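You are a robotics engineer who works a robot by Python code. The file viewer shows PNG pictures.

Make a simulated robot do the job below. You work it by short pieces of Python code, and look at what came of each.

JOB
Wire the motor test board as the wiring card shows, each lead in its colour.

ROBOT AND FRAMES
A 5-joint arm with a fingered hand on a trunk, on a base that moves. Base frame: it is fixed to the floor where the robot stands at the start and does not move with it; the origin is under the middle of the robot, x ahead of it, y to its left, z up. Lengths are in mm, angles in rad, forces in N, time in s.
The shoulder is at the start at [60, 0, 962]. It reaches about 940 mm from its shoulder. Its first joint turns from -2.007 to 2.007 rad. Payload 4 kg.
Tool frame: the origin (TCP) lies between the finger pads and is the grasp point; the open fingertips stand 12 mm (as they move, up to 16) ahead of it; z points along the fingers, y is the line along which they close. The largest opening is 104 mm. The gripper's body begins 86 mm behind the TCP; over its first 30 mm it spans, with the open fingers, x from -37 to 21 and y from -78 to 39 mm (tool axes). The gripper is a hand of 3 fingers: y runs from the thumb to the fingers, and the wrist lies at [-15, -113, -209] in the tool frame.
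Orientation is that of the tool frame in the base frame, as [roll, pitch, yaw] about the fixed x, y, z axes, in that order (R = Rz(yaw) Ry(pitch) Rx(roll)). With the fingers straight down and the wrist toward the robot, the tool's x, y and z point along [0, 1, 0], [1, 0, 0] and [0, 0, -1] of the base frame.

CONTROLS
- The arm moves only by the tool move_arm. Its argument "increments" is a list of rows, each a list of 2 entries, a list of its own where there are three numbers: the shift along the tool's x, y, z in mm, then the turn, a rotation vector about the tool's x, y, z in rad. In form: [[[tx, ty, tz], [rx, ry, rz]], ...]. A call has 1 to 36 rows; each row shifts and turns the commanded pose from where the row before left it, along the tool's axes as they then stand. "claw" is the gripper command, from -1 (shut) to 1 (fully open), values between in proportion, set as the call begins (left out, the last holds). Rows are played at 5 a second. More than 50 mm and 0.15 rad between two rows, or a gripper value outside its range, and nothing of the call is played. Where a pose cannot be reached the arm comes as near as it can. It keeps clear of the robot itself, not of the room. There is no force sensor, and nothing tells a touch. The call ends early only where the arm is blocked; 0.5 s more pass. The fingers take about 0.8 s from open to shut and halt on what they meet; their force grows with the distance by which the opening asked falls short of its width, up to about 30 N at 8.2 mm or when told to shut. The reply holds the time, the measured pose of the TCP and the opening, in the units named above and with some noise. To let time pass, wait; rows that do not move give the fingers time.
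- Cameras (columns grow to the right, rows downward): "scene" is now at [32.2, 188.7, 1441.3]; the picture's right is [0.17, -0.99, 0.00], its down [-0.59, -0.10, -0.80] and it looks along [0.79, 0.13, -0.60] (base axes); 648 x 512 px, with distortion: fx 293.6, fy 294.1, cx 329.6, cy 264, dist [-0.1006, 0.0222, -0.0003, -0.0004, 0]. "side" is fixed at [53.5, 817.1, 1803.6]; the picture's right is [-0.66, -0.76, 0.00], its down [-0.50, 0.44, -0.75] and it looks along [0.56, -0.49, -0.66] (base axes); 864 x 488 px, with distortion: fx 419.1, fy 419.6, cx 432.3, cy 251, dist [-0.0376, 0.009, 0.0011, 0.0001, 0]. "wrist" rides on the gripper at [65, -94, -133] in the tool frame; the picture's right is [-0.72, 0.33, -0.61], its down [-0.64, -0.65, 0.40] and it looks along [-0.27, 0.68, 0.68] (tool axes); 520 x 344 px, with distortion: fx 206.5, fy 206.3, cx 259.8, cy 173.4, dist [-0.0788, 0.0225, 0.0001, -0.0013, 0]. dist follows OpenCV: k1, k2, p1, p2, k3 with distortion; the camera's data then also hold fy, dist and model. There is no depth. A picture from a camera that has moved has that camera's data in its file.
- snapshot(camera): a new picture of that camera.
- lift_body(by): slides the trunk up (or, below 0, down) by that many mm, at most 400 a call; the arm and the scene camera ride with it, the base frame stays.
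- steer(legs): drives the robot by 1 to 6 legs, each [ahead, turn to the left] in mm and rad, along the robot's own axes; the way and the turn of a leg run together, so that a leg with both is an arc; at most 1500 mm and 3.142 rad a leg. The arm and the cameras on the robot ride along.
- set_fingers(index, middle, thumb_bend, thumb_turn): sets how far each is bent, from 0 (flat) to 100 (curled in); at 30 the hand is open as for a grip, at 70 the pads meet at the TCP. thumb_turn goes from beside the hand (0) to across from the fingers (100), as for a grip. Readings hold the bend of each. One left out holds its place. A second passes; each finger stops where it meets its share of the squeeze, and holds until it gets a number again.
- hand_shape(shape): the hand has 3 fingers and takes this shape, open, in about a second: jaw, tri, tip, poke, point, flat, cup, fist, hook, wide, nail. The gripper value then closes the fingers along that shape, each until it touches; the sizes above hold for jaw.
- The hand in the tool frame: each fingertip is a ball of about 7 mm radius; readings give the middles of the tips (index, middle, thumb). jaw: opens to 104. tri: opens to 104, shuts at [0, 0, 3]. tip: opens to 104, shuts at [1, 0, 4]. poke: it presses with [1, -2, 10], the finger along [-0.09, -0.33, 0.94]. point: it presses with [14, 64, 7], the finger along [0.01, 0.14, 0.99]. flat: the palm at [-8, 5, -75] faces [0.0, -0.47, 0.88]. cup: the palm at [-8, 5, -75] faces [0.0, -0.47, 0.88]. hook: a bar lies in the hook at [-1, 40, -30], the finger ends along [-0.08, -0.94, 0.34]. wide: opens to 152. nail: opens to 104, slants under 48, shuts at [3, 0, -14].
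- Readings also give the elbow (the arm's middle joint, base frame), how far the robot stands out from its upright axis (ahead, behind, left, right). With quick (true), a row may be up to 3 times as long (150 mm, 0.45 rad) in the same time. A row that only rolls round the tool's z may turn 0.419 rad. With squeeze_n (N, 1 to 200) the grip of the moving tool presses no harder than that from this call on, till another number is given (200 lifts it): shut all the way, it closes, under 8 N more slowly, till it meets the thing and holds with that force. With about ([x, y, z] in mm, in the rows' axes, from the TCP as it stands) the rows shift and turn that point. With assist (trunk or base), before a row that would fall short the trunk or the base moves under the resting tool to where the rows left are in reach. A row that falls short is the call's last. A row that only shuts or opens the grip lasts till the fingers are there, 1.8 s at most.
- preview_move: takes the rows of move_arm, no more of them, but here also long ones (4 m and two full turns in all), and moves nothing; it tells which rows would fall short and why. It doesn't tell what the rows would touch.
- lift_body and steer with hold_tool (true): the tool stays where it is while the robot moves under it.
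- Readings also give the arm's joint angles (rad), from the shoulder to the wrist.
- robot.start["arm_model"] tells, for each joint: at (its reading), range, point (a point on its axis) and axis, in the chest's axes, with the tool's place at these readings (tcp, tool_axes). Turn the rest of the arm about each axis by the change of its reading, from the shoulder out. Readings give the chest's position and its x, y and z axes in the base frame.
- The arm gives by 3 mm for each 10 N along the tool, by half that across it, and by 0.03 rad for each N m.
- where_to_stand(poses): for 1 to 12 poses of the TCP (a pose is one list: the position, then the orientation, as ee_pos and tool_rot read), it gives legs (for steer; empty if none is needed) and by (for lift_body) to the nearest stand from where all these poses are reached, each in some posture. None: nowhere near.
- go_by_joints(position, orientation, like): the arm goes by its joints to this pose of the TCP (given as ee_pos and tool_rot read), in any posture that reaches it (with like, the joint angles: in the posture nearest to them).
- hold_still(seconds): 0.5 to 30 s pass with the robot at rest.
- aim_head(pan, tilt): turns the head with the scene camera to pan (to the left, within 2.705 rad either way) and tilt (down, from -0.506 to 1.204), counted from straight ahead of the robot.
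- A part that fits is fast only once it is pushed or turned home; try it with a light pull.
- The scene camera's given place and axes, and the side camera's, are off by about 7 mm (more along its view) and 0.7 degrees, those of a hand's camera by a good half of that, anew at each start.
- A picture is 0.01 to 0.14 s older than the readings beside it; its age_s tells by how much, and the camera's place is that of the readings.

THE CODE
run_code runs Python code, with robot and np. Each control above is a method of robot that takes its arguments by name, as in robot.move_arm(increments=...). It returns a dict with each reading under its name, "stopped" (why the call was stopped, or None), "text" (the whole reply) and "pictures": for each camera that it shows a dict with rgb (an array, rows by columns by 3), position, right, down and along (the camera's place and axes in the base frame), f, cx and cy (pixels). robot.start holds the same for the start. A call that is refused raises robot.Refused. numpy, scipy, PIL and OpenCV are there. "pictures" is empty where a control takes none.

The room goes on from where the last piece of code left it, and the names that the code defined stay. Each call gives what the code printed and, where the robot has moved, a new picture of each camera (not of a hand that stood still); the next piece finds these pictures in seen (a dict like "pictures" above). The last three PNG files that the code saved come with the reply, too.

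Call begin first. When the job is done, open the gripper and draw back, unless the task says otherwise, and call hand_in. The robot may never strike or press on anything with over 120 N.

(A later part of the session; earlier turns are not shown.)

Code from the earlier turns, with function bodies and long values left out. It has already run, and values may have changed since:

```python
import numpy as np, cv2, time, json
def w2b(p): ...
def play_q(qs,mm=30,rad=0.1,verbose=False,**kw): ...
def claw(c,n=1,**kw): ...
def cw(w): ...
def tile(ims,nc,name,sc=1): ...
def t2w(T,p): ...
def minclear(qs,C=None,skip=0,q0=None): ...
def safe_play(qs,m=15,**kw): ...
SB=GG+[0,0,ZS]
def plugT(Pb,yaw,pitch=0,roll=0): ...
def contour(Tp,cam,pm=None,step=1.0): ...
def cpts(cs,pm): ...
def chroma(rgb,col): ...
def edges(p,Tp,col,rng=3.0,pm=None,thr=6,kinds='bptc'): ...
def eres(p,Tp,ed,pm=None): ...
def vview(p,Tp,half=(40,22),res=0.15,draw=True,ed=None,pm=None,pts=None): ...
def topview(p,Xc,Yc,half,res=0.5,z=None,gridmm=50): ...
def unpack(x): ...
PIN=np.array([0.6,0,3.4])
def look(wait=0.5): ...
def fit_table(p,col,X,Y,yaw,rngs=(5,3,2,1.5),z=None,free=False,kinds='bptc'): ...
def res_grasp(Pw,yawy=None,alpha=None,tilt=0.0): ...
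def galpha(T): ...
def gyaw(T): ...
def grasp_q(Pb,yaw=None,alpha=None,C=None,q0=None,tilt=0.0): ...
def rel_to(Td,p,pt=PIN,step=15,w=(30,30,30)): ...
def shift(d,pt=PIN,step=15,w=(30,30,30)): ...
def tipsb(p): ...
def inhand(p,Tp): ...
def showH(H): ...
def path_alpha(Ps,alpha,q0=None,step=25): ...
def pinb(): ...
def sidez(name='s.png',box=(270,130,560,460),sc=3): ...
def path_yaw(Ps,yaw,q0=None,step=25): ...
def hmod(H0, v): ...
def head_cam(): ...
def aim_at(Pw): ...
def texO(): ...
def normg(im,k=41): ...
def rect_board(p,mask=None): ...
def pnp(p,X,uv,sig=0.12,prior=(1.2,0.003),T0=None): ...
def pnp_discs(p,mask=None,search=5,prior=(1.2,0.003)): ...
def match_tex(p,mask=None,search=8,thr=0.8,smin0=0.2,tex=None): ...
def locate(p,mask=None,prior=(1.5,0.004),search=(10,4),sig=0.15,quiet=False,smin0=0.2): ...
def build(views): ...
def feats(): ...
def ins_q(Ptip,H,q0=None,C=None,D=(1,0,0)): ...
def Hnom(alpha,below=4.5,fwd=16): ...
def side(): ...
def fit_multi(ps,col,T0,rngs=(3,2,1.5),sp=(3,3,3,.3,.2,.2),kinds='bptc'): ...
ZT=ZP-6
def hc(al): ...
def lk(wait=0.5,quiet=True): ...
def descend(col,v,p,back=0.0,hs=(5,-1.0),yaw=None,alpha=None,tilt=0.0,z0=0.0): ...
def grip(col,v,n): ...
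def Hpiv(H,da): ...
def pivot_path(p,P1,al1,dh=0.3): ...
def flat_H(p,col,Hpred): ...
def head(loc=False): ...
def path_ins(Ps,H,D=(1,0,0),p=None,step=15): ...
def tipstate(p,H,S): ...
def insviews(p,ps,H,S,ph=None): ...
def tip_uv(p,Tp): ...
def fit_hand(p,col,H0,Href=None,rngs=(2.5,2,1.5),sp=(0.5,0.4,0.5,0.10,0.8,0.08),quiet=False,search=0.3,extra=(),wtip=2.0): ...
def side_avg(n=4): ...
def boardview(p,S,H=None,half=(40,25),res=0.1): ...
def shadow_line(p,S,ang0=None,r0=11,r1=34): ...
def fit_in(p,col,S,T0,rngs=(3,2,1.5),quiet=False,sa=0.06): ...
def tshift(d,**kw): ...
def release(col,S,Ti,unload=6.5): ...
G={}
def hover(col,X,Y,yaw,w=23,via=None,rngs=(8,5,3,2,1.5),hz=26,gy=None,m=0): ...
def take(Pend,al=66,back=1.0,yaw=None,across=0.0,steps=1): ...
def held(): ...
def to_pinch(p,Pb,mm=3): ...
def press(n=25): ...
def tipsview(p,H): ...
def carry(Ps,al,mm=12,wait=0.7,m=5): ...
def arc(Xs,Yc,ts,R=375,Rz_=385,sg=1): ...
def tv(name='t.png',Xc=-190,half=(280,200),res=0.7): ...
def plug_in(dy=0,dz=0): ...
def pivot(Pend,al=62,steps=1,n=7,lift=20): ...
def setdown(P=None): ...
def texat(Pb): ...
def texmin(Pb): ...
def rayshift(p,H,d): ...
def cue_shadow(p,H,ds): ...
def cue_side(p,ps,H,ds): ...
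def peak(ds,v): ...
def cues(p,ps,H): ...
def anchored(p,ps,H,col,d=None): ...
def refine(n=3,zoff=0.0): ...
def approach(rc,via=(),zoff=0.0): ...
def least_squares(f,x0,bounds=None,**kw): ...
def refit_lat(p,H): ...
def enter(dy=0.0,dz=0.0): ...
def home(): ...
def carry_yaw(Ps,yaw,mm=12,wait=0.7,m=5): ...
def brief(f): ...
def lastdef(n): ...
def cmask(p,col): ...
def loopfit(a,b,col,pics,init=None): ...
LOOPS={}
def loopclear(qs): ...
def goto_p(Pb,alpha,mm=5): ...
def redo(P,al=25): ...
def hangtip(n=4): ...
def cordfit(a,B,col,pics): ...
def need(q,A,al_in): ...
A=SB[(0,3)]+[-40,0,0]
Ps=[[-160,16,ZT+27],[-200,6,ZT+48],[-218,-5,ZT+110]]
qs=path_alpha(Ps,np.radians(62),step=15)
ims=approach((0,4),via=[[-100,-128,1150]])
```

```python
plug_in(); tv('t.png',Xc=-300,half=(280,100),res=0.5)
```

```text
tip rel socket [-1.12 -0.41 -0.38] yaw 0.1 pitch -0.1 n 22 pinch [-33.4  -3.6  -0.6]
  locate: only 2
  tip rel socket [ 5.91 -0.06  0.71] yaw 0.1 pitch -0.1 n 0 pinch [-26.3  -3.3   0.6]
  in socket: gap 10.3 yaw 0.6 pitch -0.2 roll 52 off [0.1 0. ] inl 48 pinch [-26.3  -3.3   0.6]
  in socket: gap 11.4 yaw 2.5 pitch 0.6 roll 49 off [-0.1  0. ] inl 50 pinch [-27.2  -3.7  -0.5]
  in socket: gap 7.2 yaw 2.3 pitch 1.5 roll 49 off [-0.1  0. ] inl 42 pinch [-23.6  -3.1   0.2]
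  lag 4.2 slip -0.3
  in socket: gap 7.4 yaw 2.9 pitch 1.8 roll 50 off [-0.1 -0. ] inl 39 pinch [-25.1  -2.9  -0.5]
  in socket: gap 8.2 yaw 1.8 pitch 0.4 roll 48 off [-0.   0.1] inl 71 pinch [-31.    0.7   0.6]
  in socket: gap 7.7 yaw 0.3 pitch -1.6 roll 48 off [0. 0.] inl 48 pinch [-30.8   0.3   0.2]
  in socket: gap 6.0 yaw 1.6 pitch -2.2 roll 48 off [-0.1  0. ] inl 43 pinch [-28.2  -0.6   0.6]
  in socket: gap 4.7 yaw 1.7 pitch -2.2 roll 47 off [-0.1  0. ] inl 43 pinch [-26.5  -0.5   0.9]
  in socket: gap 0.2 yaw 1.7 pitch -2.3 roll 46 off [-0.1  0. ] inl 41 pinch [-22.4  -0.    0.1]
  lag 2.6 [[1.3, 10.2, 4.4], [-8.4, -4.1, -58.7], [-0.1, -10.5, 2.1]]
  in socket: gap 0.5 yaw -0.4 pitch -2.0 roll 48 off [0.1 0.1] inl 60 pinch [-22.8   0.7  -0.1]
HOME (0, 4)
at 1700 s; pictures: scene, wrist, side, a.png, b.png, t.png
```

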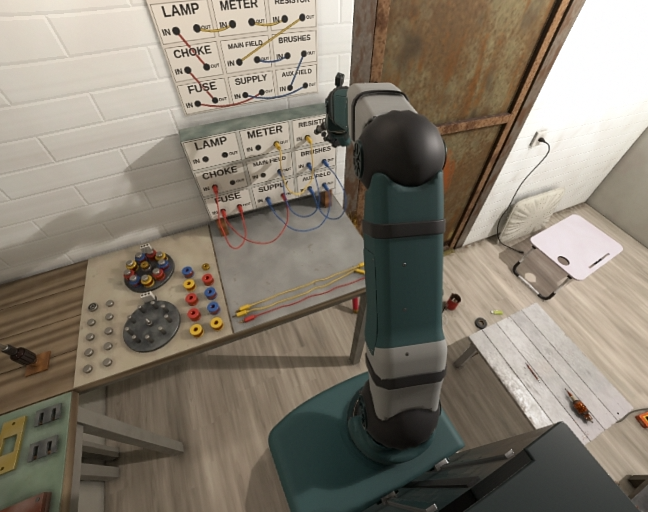

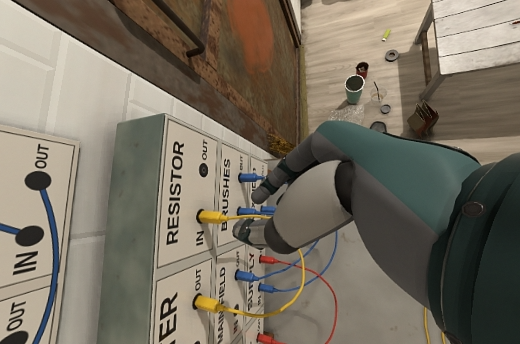

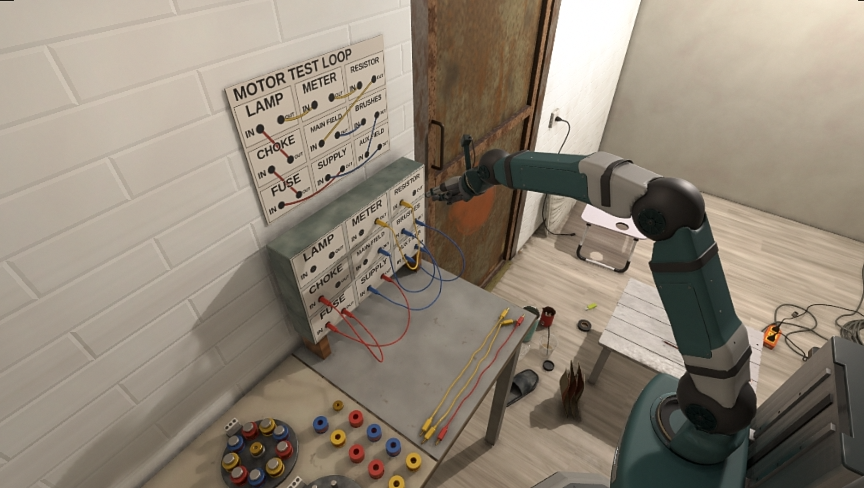

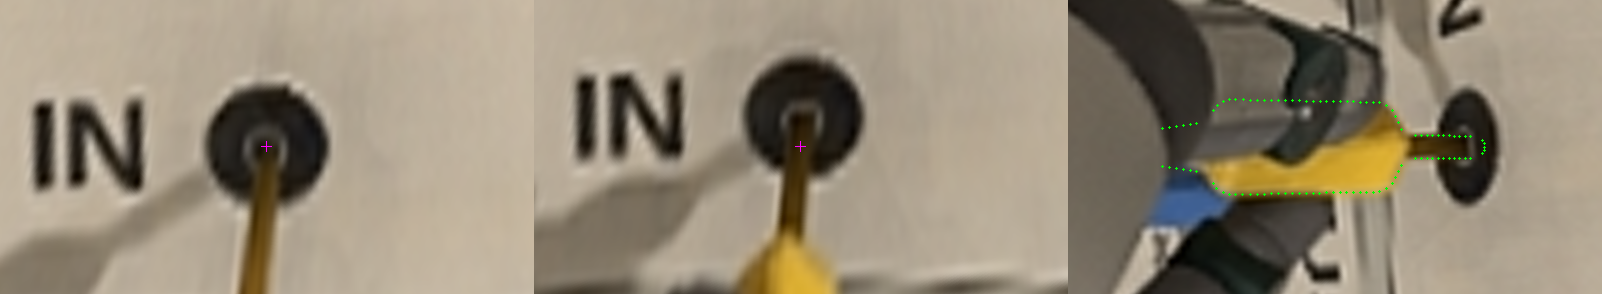

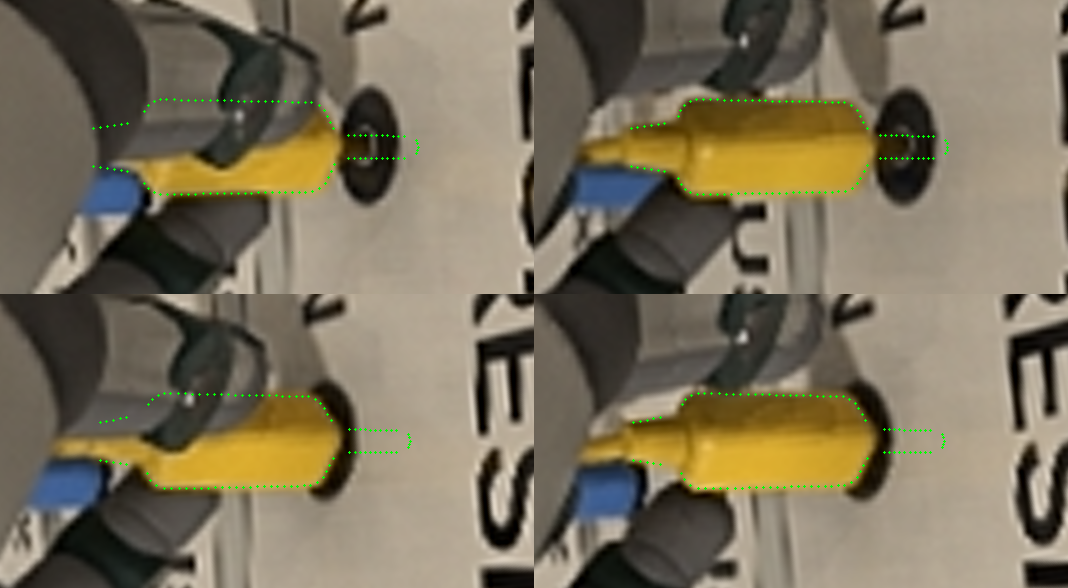

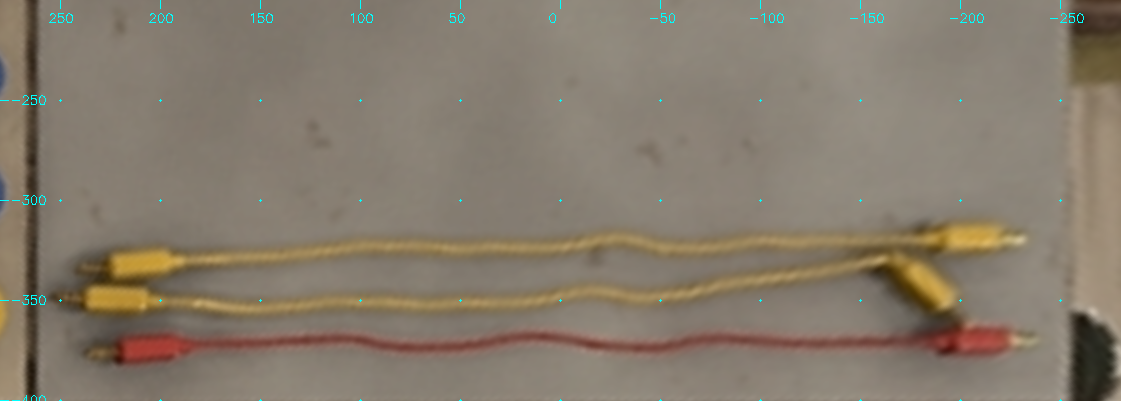

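```python
play_q(shift([-20,0,30]))
claw(cw(16),squeeze_n=10)
qs=[grasp_q([-230,20,1170],alpha=0.7),grasp_q([-315,170,1000],alpha=0.3),grasp_q([-325,178,ZT+34],alpha=np.radians(12))]
print(minclear(qs),loopclear(qs));safe_play(qs,m=5,mm=22)
p=lk();print(p['n'])
v2,T2=fit_table(p,'yellow',-349,222,np.radians(90),rngs=(4,3,2,1.5))
v,Tp=fit_table(p,'yellow',-332,210,np.radians(95),rngs=(4,3,2,1.5));G.update(col='yellow',v=v,p=p,Tp=Tp)
tile([vview(p,Tp,half=(54,36),res=0.2),vview(p,T2,half=(54,36),res=0.2)],2,'a.png')
```

```text
{'board': (107.0, 'idx'), 'wall': (192.0, 'idx'), 'table': (25.8, 'idx'), 'spools': (91.9, 'idx'), 'feet': (279.3, 'pip')} (95.6, 'pip', ((2, 1), (1, 0)))
18
plug at [-348.9  223.6] yaw [88.5  0.   0. ] inl 104 / 111 med 0.13
plug at [-331.5  211.2] yaw [94.9  0.   0. ] inl 99 / 109 med 0.1
at 1709 s; pictures: scene, wrist, side, a.png
```

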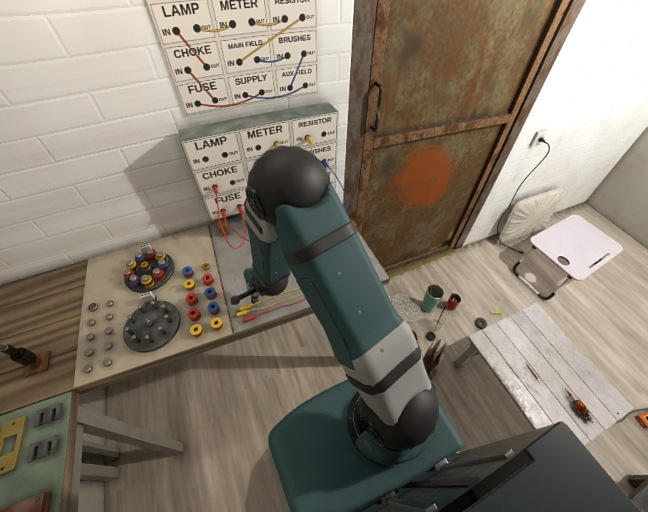

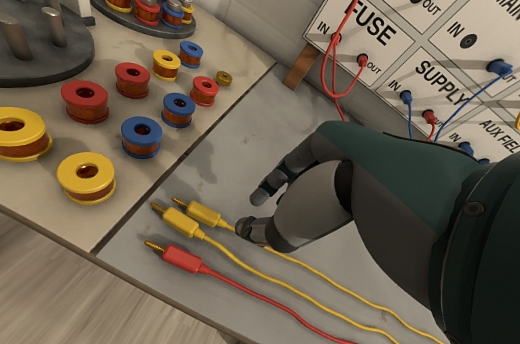

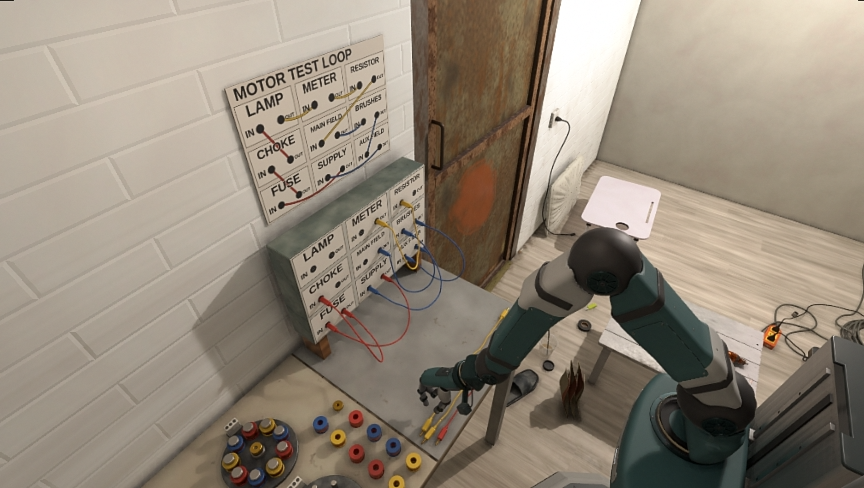

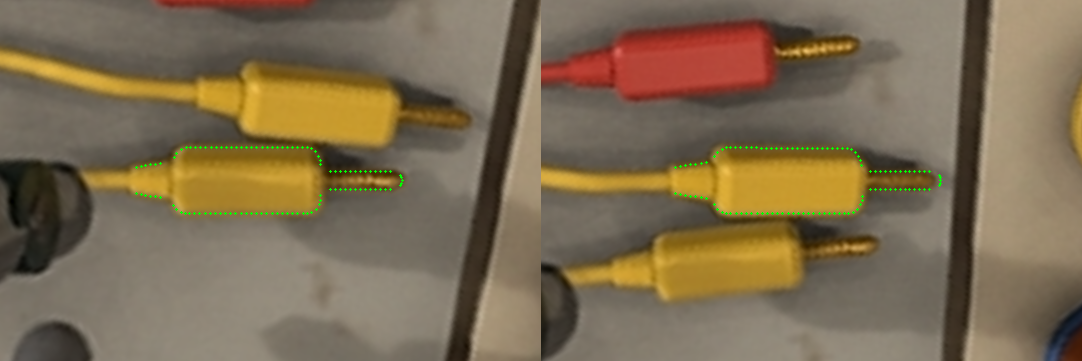

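```python
p=goto_p([-325,185,ZT+19],12)
p=goto_p([-325,185,ZT+10.5],12);ims=[vview(p,G['Tp'],half=(54,36),res=0.2)]
p=goto_p([-314,190,ZT+10.3],12,mm=3)
p=goto_p([-300,206,ZT+10.3],12,mm=3)
claw(cw(22),squeeze_n=10);play_q(shift([-3,0,14]),mm=6);p=lk();G['p']=p
P=w2b(t2w(p['Tt'],PIN))
v,Tp=fit_table(p,'yellow',P[0]+1,210,np.radians(100),rngs=(8,5,3,2,1.5));G.update(v=v,Tp=Tp)
ims.append(vview(p,Tp,half=(54,36),res=0.2));tile(ims,2,'a.png')
```

```text
n 24 pinch [-326.9  184.2   19.8]
  n 23 pinch [-326.   185.     9.7]
  n 27 pinch [-314.5  189.    10.1]
  n 18 pinch [-298.5  207.2   10.5]
plug at [-300.4  214.7] yaw [85.6  0.   0. ] inl 52 / 109 med 0.25
at 1719 s; pictures: scene, wrist, side, a.png
```

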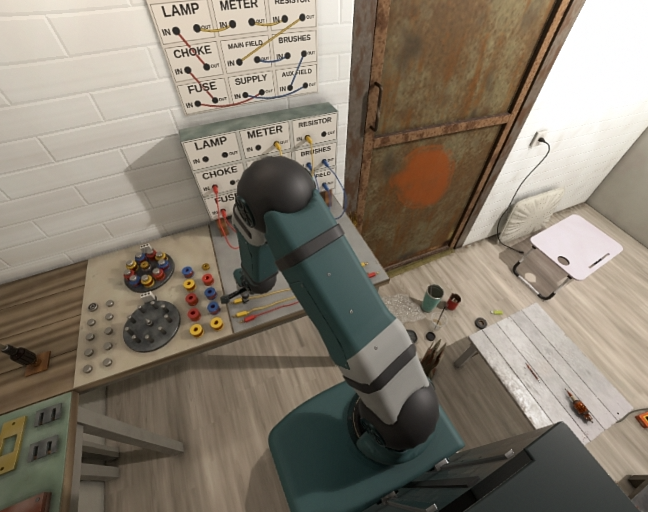

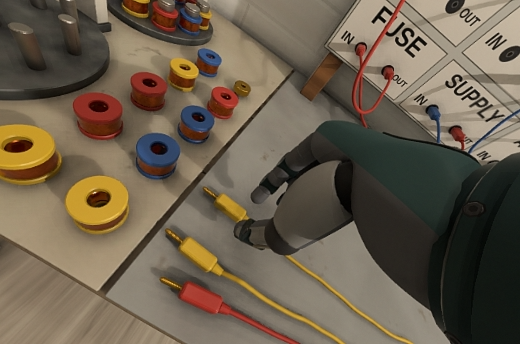

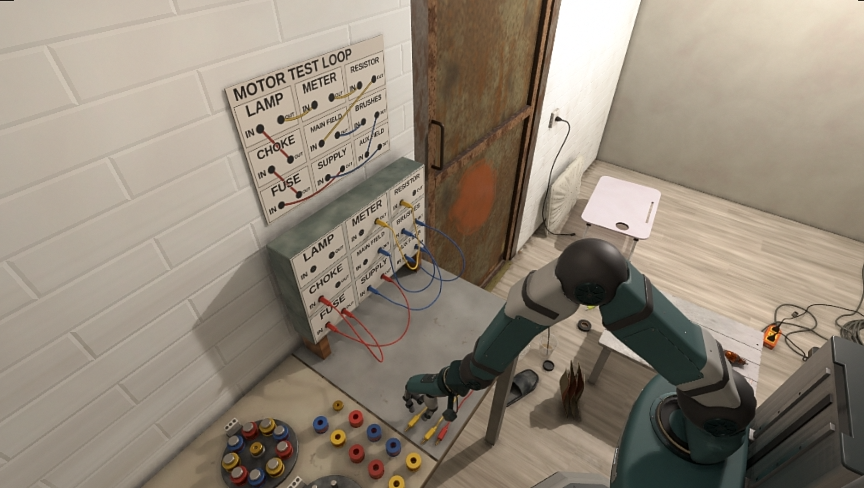

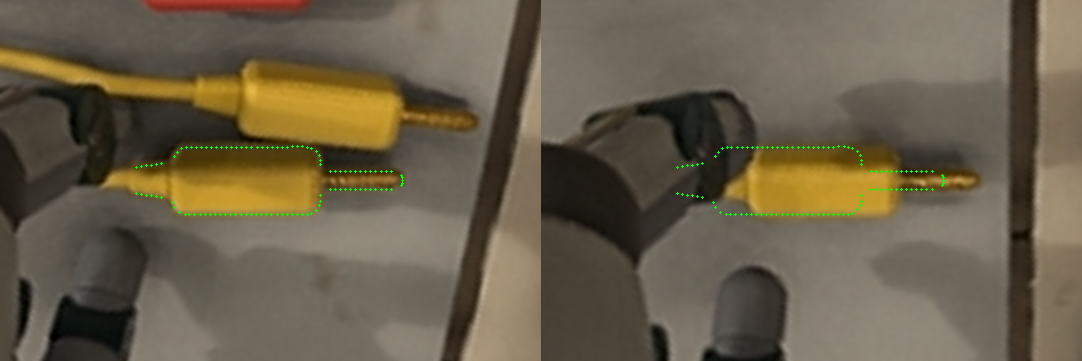

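```python
v,Tp=fit_table(p,'yellow',-300,222,np.radians(86),rngs=(4,3,2,1.5));G.update(v=v,Tp=Tp)
ims=take(None,back=0.5);ims+=pivot((-245,212)); tile(ims,3,'a.png')
```

```text
plug at [-299.7  221.8] yaw [86.1  0.   0. ] inl 99 / 109 med 0.14
plug at [-299.7  221.7] yaw [86.4  0.   0. ] inl 79 / 109 med 0.06
  n 18 pinch along -0.1 across -0.3 height 14.3 alpha 18.1 skew 0.0
plug at [-299.6  221.5] yaw [86.5  0.   0. ] inl 81 / 109 med 0.08
  n 20 pinch along 0.0 across 0.4 height 10.4 alpha 18.1 skew -0.0
  tips [1.7, 10.9, 4.5] [0.4, -12.8, 3.6]
plug at [-300.   221.7] yaw [87.4  0.   0. ] inl 71 / 109 med 0.07
  in hand: centre [-0.6 -0.1  7.6] tip [29.1 -0.6 17.3] alpha 18.1 skew -1.0 roll 0.1
plug at [-247.   212.6] yaw [54.5  0.   0. ] inl 56 / 83 med 0.06
  in hand: centre [-0.7 -2.1  4.9] tip [14.1 -1.4 32.5] alpha 61.8 skew 1.3 roll -0.1
  n 0 height 7.9
  tips in plug frame: index [-15.2 -12.1   1.9] thumb [-16.1  11.3   3.5] dist 23.5 bend [67.0, 98.0, 67.0, 100.0]
  locate: only 2
  fit 55/82  in hand: centre [-0.7 -2.3  5.2] tip [13.4 -1.  33.1] alpha 63.3 skew 2.3 roll 1.3
  tips in plug frame: index [-15.  -11.    2.7] thumb [-16.1  10.7   2.8] dist 21.7 bend [68.0, 100.0, 67.0, 100.0]
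  fit 59/84  in hand: centre [-0.6 -1.8  4.3] tip [14.5 -3.5 31.7] alpha 61.2 skew -3.0 roll 2.1
  tips in plug frame: index [-14.2 -13.    0.9] thumb [-15.5  10.7   1.6] dist 23.8 bend [65.0, 97.0, 67.0, 100.0]
grip ok True
at 1735 s; pictures: scene, wrist, side, a.png
```

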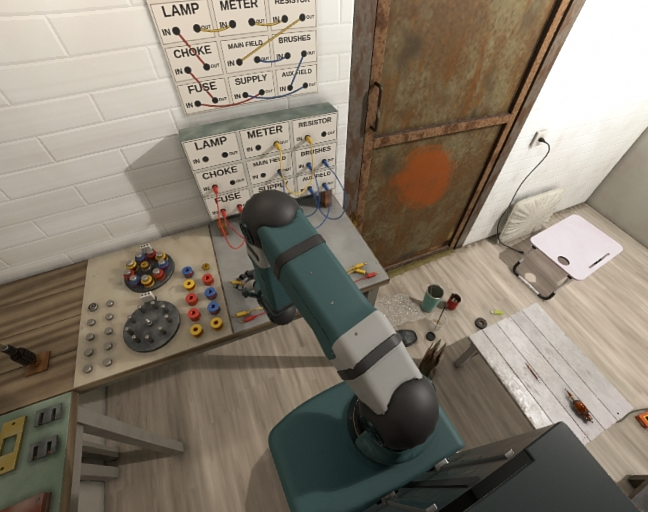

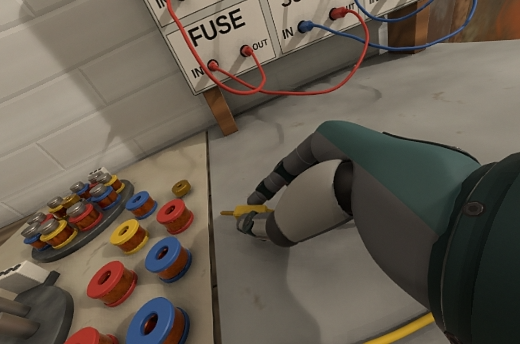

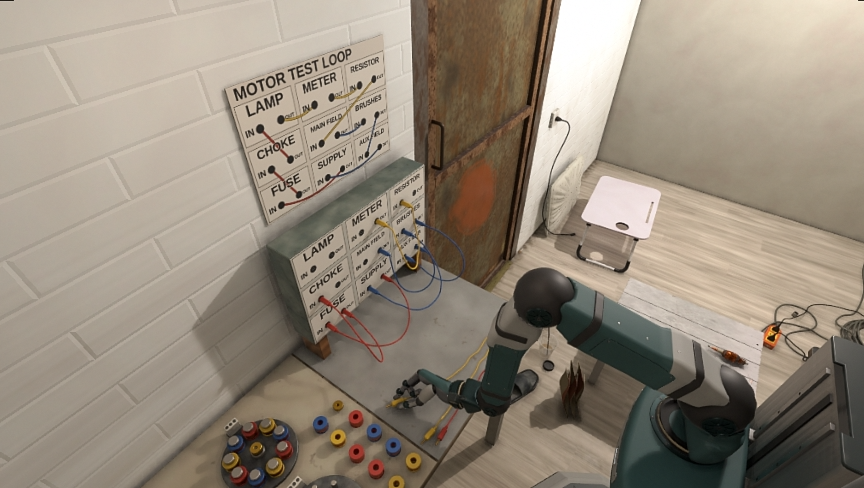

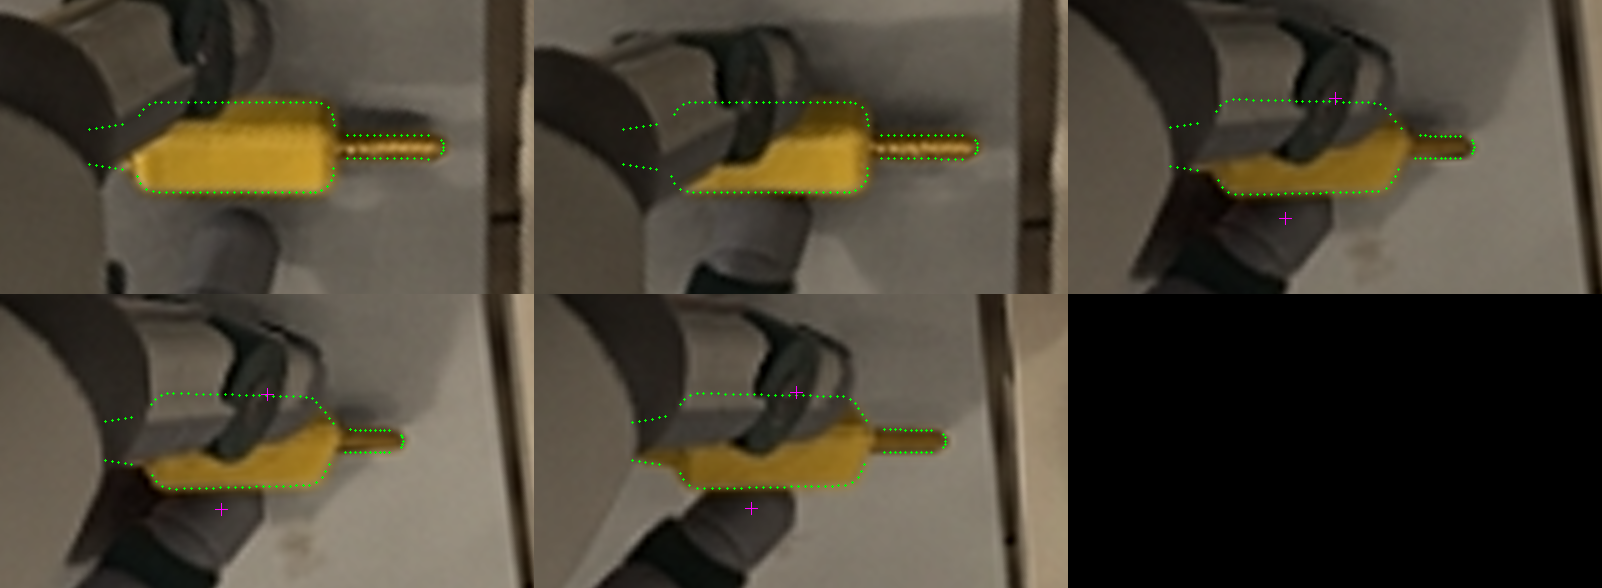

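```python
r=carry(arc((-248,-240),-178,[12,25,38],R=378),72)
r=carry(arc((-232,-218),-178,[50,62,75],R=368)+[[-215,-100,ZT+455]],88,wait=1.0)
r=carry([[-215,200,1277],[-215,240,1275]],90,mm=9,wait=3)
Ps=[[-215,232,1243]]+arc((-215,-203),206,[85,75,65,56],R=400,Rz_=405,sg=-1)+[[-198,-45,1100]]
r=carry(Ps,78,mm=9)
tv('t.png')
```

```text
fit 54/85  in hand: centre [-0.1 -1.8  4.6] tip [14.4 -1.6 32.3] alpha 62.3 skew 0.3 roll 2.5
  at [-241.  120. 1060.] tips dist 23.8
  fit 63/88  in hand: centre [-0.3 -1.8  4.5] tip [17.4 -3.1 30.3] alpha 55.6 skew -2.4 roll 2.2
  at [-217.  -97. 1278.] tips dist 23.8
  fit 63/88  in hand: centre [-0.2 -1.8  4.4] tip [19.1 -3.3 29.1] alpha 52.1 skew -2.7 roll 3.2
  at [-214.  241. 1275.] tips dist 23.8
  fit 63/91  in hand: centre [-0.1 -1.8  4.6] tip [19.9 -3.3 28.6] alpha 50.2 skew -2.8 roll 2.6
  at [-199.  -44. 1098.] tips dist 23.8
at 1774 s; pictures: scene, wrist, side, t.png
```

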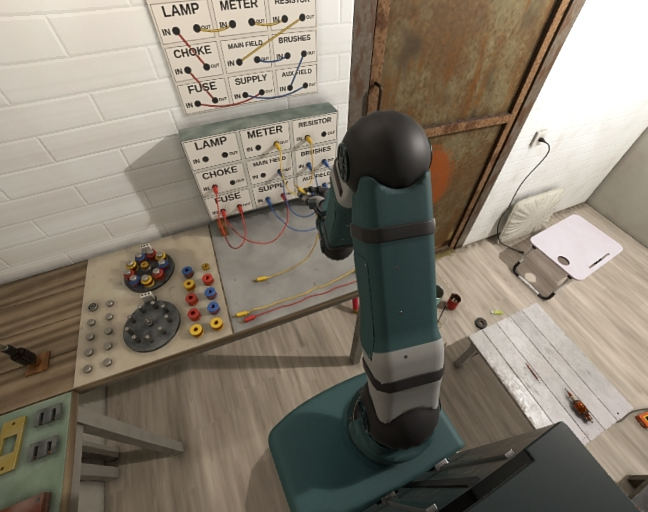

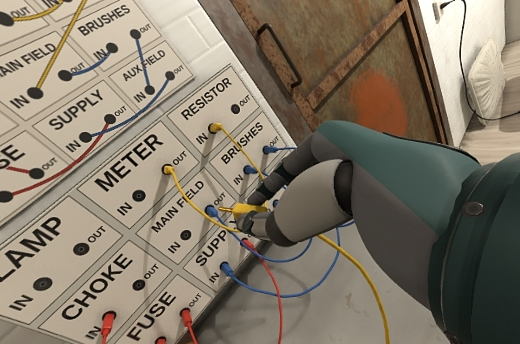

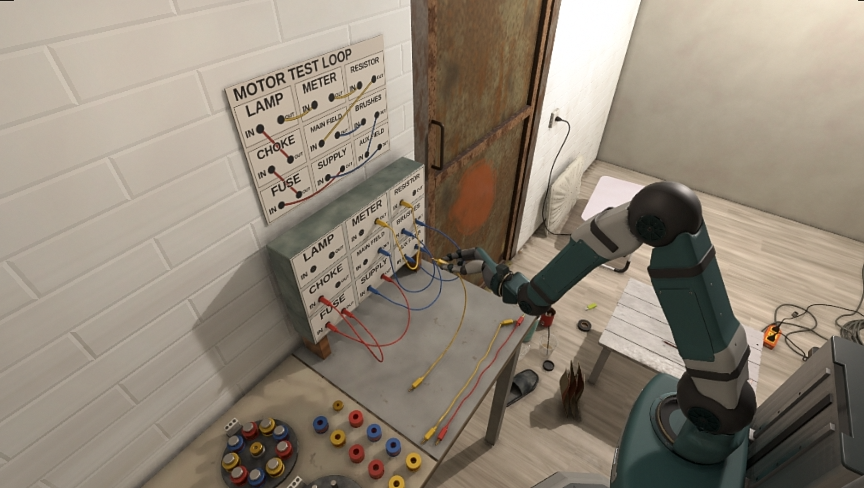

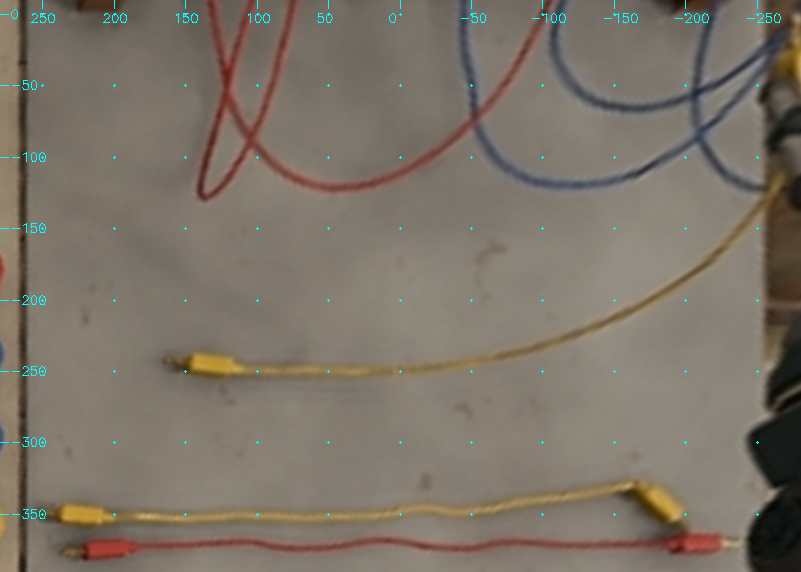

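```python
r=carry([[-200,40,1085]],75,mm=9)
ph=head();ps=side_avg(3)
LOOPS[((0,3),(0,4))]=loopfit((0,3),(0,4),'yellow',[ph,ps,G['p']])
via=[[-130,42,1062],[-70,36,1048]]
qs=path_ins(via+[SB[(1,2)]-[6,0,0],SB[(1,2)]+[16,0,0]],G['H']);print(loopclear(qs))
ims=approach((1,2),via=via)
tile(ims,3,'c.png');sidez()
```

```text
fit 66/91  in hand: centre [-0.1 -1.8  4.7] tip [19.5 -3.  29.1] alpha 51.3 skew -2.2 roll 1.8
  at [-202.   41. 1087.] tips dist 23.8
(0, 3) (0, 4) cost 279 minX [-117.  -21. 1054.] minZ [-116.  -34. 1050.]
(-13.1, 'palm', ((0, 3), (0, 4)))
{'board': (48.7, 'th'), 'wall': (133.7, 'th'), 'table': (197.6, 'mpip'), 'spools': (297.9, 'th'), 'feet': (209.8, 'th')} [0.056 0.733 1.448 0.318 2.227]
  fit 63/88  in hand: centre [-0.1 -1.8  4.6] tip [18.6 -2.9 29.7] alpha 53.4 skew -1.9 roll 2.7
  tip rel socket [-27.62   1.73  -4.27] yaw 1.4 pitch -1.9 n 39 pinch [-59.5  -1.2  -3.8]
  fit 63/88  in hand: centre [-0.1 -1.8  4.6] tip [18.6 -2.8 29.7] alpha 53.3 skew -1.9 roll 2.6
  tip rel socket [-6.02 -0.68  0.07] yaw -0.4 pitch 0.0 n 46 pinch [-38.   -2.6  -0.6]
  cues toward camera: shadow -1.5 (0.20)  side chroma -0.6 (17)  side blue -0.7 (46)
  fit 63/88  in hand: centre [-0.1 -1.3  5.5] tip [18.3 -2.2 30.8] alpha 54.0 skew -1.5 roll 2.2
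  tip rel socket [-5.36 -0.35 -1.03] yaw -0.0 pitch -0.6 n 46 pinch [-38.   -2.6  -0.6]
  fit 63/88  in hand: centre [-0.2 -1.3  5.4] tip [18.4 -2.3 30.6] alpha 53.6 skew -1.7 roll 2.5
  cues toward camera: shadow -0.7 (0.21)  side chroma 0.4 (18)  side blue 0.3 (48)
  fit 63/88  in hand: centre [-0.3 -1.1  5.7] tip [18.3 -2.1 30.8] alpha 53.5 skew -1.8 roll 2.8
  tip rel socket [-6.06  0.22  0.17] yaw -0.1 pitch 0.3 n 49 pinch [-38.7  -2.    0.4]
at 1787 s; pictures: scene, wrist, side, s.png
```

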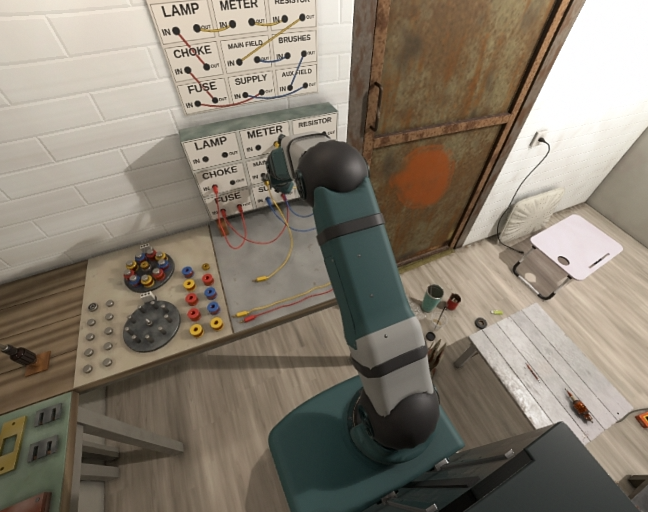

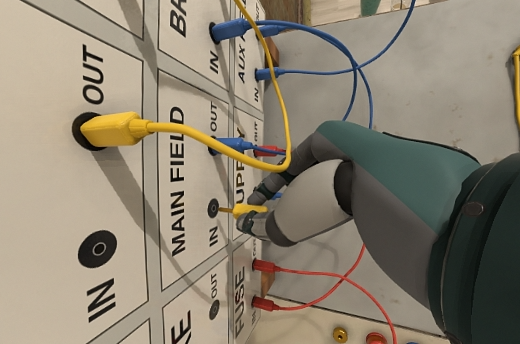

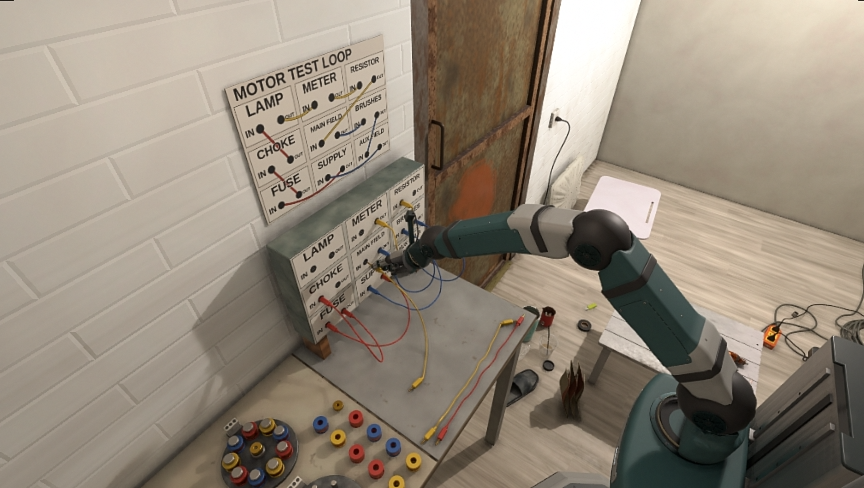

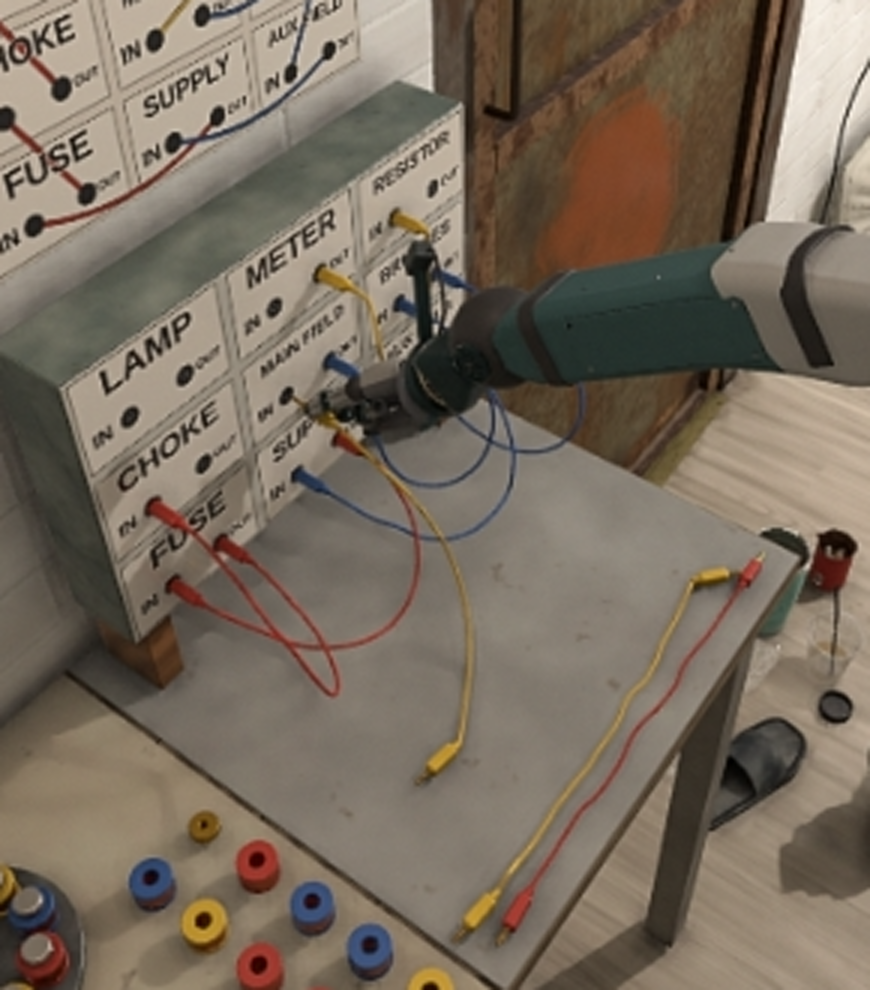

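```python
plug_in(); sidez()
```

```text
tip rel socket [-1.51  0.06  0.11] yaw -0.1 pitch 0.4 n 30 pinch [-34.1  -2.2   0.3]
  tip rel socket [ 2.93 -0.56 -0.75] yaw -0.1 pitch 0.3 n 36 pinch [-29.7  -2.8  -0.5]
  in socket: gap 13.9 yaw 0.9 pitch 1.2 roll 57 off [-0.1 -0. ] inl 54 pinch [-29.7  -2.8  -0.5]
  in socket: gap 11.8 yaw 0.1 pitch 1.4 roll 55 off [-0. -0.] inl 50 pinch [-27.1  -2.5   0.1]
  in socket: gap 7.7 yaw 0.1 pitch 1.9 roll 52 off [-0.1 -0. ] inl 45 pinch [-22.9  -2.7   0.5]
  lag 0.2 slip 0.6
  in socket: gap 7.7 yaw 0.1 pitch 2.1 roll 51 off [-0.1 -0. ] inl 48 pinch [-23.2  -2.7  -0.3]
  in socket: gap 8.3 yaw 0.6 pitch -0.4 roll 55 off [-0.1  0. ] inl 64 pinch [-30.1   1.4  -0.4]
  in socket: gap 8.2 yaw 0.9 pitch -0.2 roll 54 off [-0.  0.] inl 63 pinch [-29.9  -0.7  -0.5]
  in socket: gap 7.8 yaw -0.2 pitch -0.2 roll 56 off [0. 0.] inl 49 pinch [-30.   -1.3  -0.4]
  in socket: gap 7.2 yaw -0.2 pitch 0.1 roll 55 off [0. 0.] inl 50 pinch [-28.3  -1.4  -0.7]
  in socket: gap 5.4 yaw 0.6 pitch 0.6 roll 54 off [-0.1  0. ] inl 46 pinch [-26.4  -2.1  -0.3]
  in socket: gap 1.5 yaw 0.4 pitch 0.6 roll 53 off [-0.  0.] inl 44 pinch [-22.5  -2.    0. ]
  in socket: gap 0.5 yaw -0.3 pitch 0.9 roll 53 off [0. 0.] inl 44 pinch [-21.3  -1.6   0. ]
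  lag 5.3 [[0.8, 8.9, 4.7], [-8.4, -2.8, -58.5], [-1.6, -10.8, 3.5]]
  in socket: gap 0.3 yaw -0.4 pitch 0.3 roll 53 off [0. 0.] inl 59 pinch [-23.6  -1.3  -0.3]
HOME (1, 2)
at 1814 s; pictures: scene, wrist, side, a.png, b.png, s.png
```

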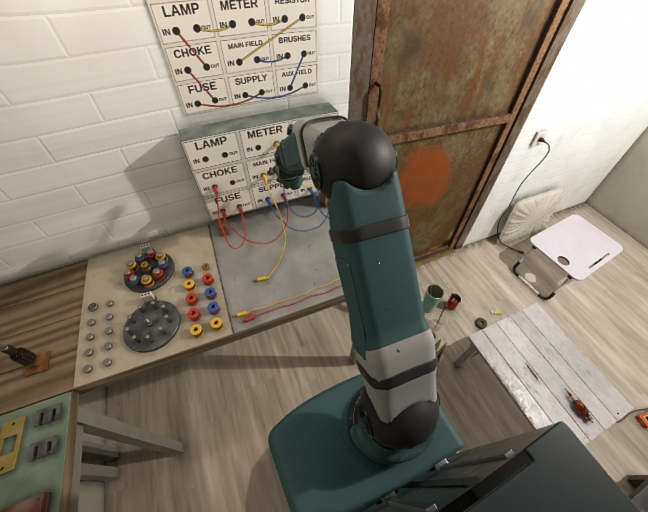

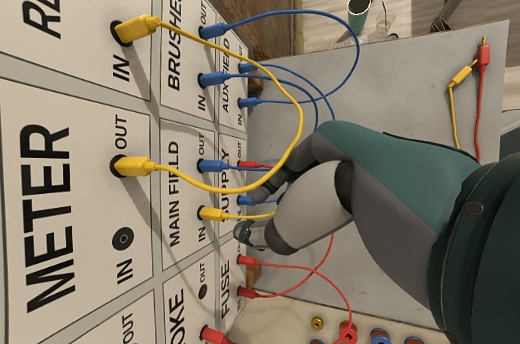

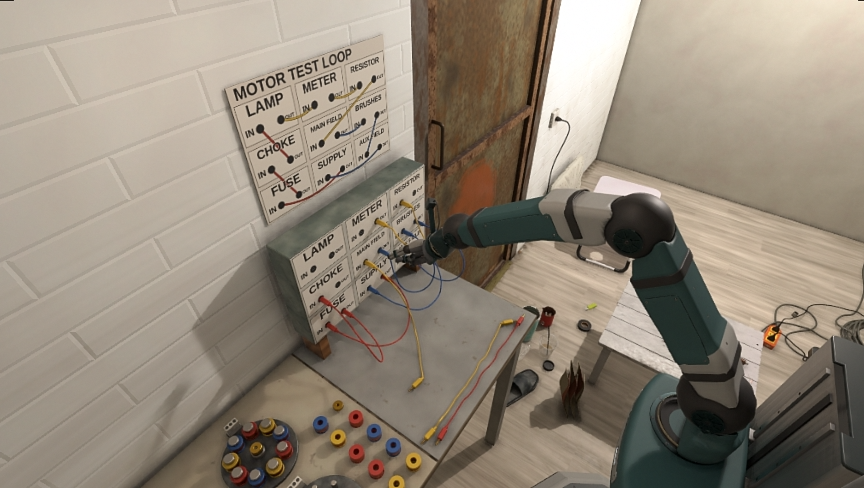

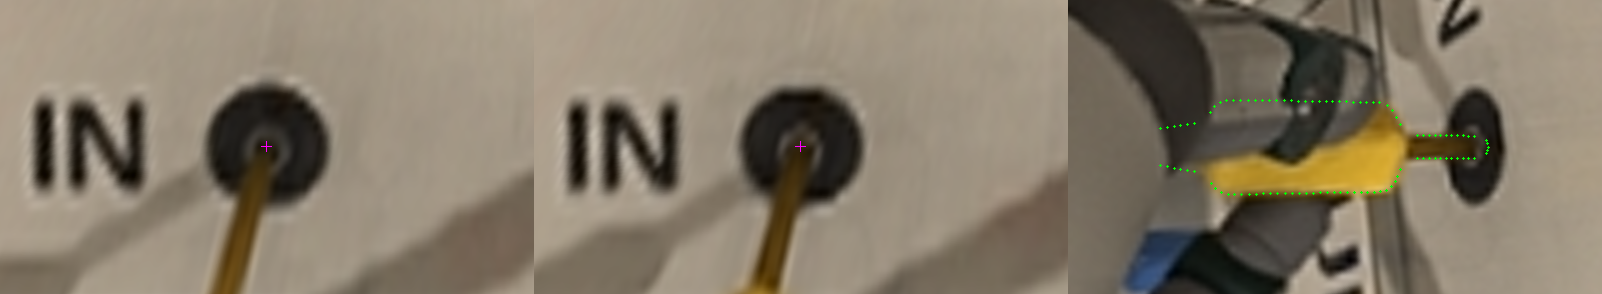

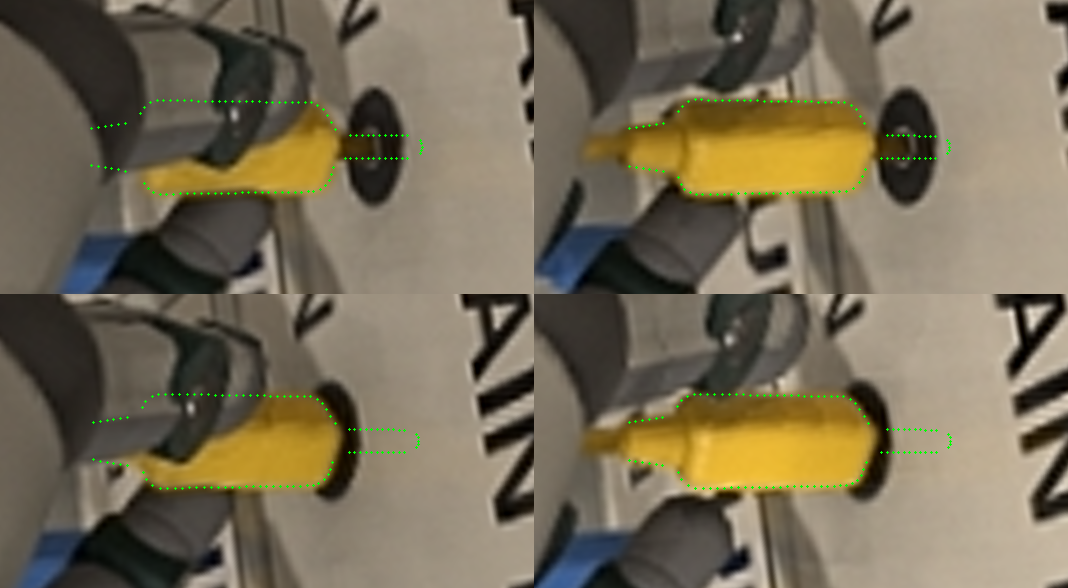

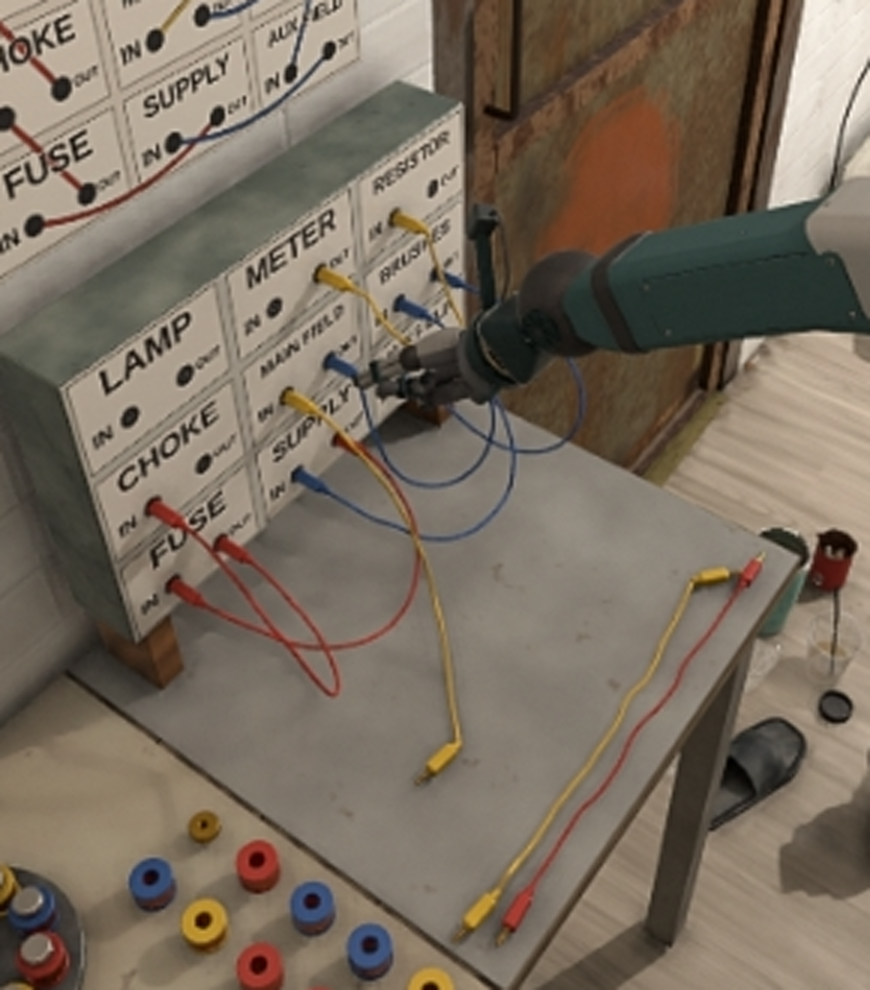

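```python
play_q(shift([-70,15,0]),mm=10)
im=hover('yellow',-245,133,84,w=22,via=[grasp_q([-240,100,1070],alpha=0.7),grasp_q([-255,140,990],alpha=0.3)])
ims=[im[:294,:534]]+take(None,back=0.5); ims+=pivot((-215,132)); tile(ims,3,'a.png')
```

```text
alpha 12 {'board': (151.4, 'idx'), 'wall': (236.4, 'idx'), 'table': (27.8, 'idx'), 'spools': (135.6, 'th'), 'feet': (215.1, 'pip')}
plug at [-245.1  133.8] yaw [82.8  0.   0. ] inl 76 / 108 med 0.11
plug at [-244.6  133.9] yaw [82.6  0.   0. ] inl 81 / 109 med 0.09
  n 20 pinch along 0.8 across 1.0 height 13.9 alpha 12.8 skew 0.0
plug at [-244.9  133.9] yaw [82.8  0.   0. ] inl 82 / 109 med 0.09
  n 19 pinch along -0.9 across 0.5 height 9.6 alpha 12.6 skew -0.1
  tips [1.1, 8.4, 3.7] [-0.2, -14.1, 3.1]
plug at [-246.9  134.7] yaw [82.7  0.   0. ] inl 68 / 108 med 0.09
  in hand: centre [ 1.  -1.8  7.5] tip [31.6 -1.8 14.4] alpha 12.7 skew -0.1 roll -0.1
  locate: only 1
plug at [-212.9  136. ] yaw [45.5  0.   0. ] inl 58 / 82 med 0.07
  in hand: centre [ 0.1 -1.8  7.9] tip [14.6 -0.6 35.6] alpha 62.3 skew 2.2 roll 0.4
  n 9 height 8.6
  tips in plug frame: index [-17.5 -10.7   1.4] thumb [-18.4  12.5   2.4] dist 23.3 bend [67.0, 98.0, 68.0, 100.0]
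  fit 59/84  in hand: centre [ 0.  -1.9  7.4] tip [15.5 -1.6 34.6] alpha 60.3 skew 0.6 roll 2.3
  tips in plug frame: index [-17.4  -9.6   2.6] thumb [-17.5  12.5   1.8] dist 22.2 bend [68.0, 100.0, 67.0, 100.0]
  fit 63/87  in hand: centre [ 0.2 -1.9  7.1] tip [17.8 -2.4 33. ] alpha 55.8 skew -0.9 roll 3.2
  tips in plug frame: index [-16.7 -10.9   2.5] thumb [-16.5  11.2   1.4] dist 22.1 bend [67.0, 98.0, 68.0, 100.0]
grip ok True
at 1841 s; pictures: scene, wrist, side, a.png
```

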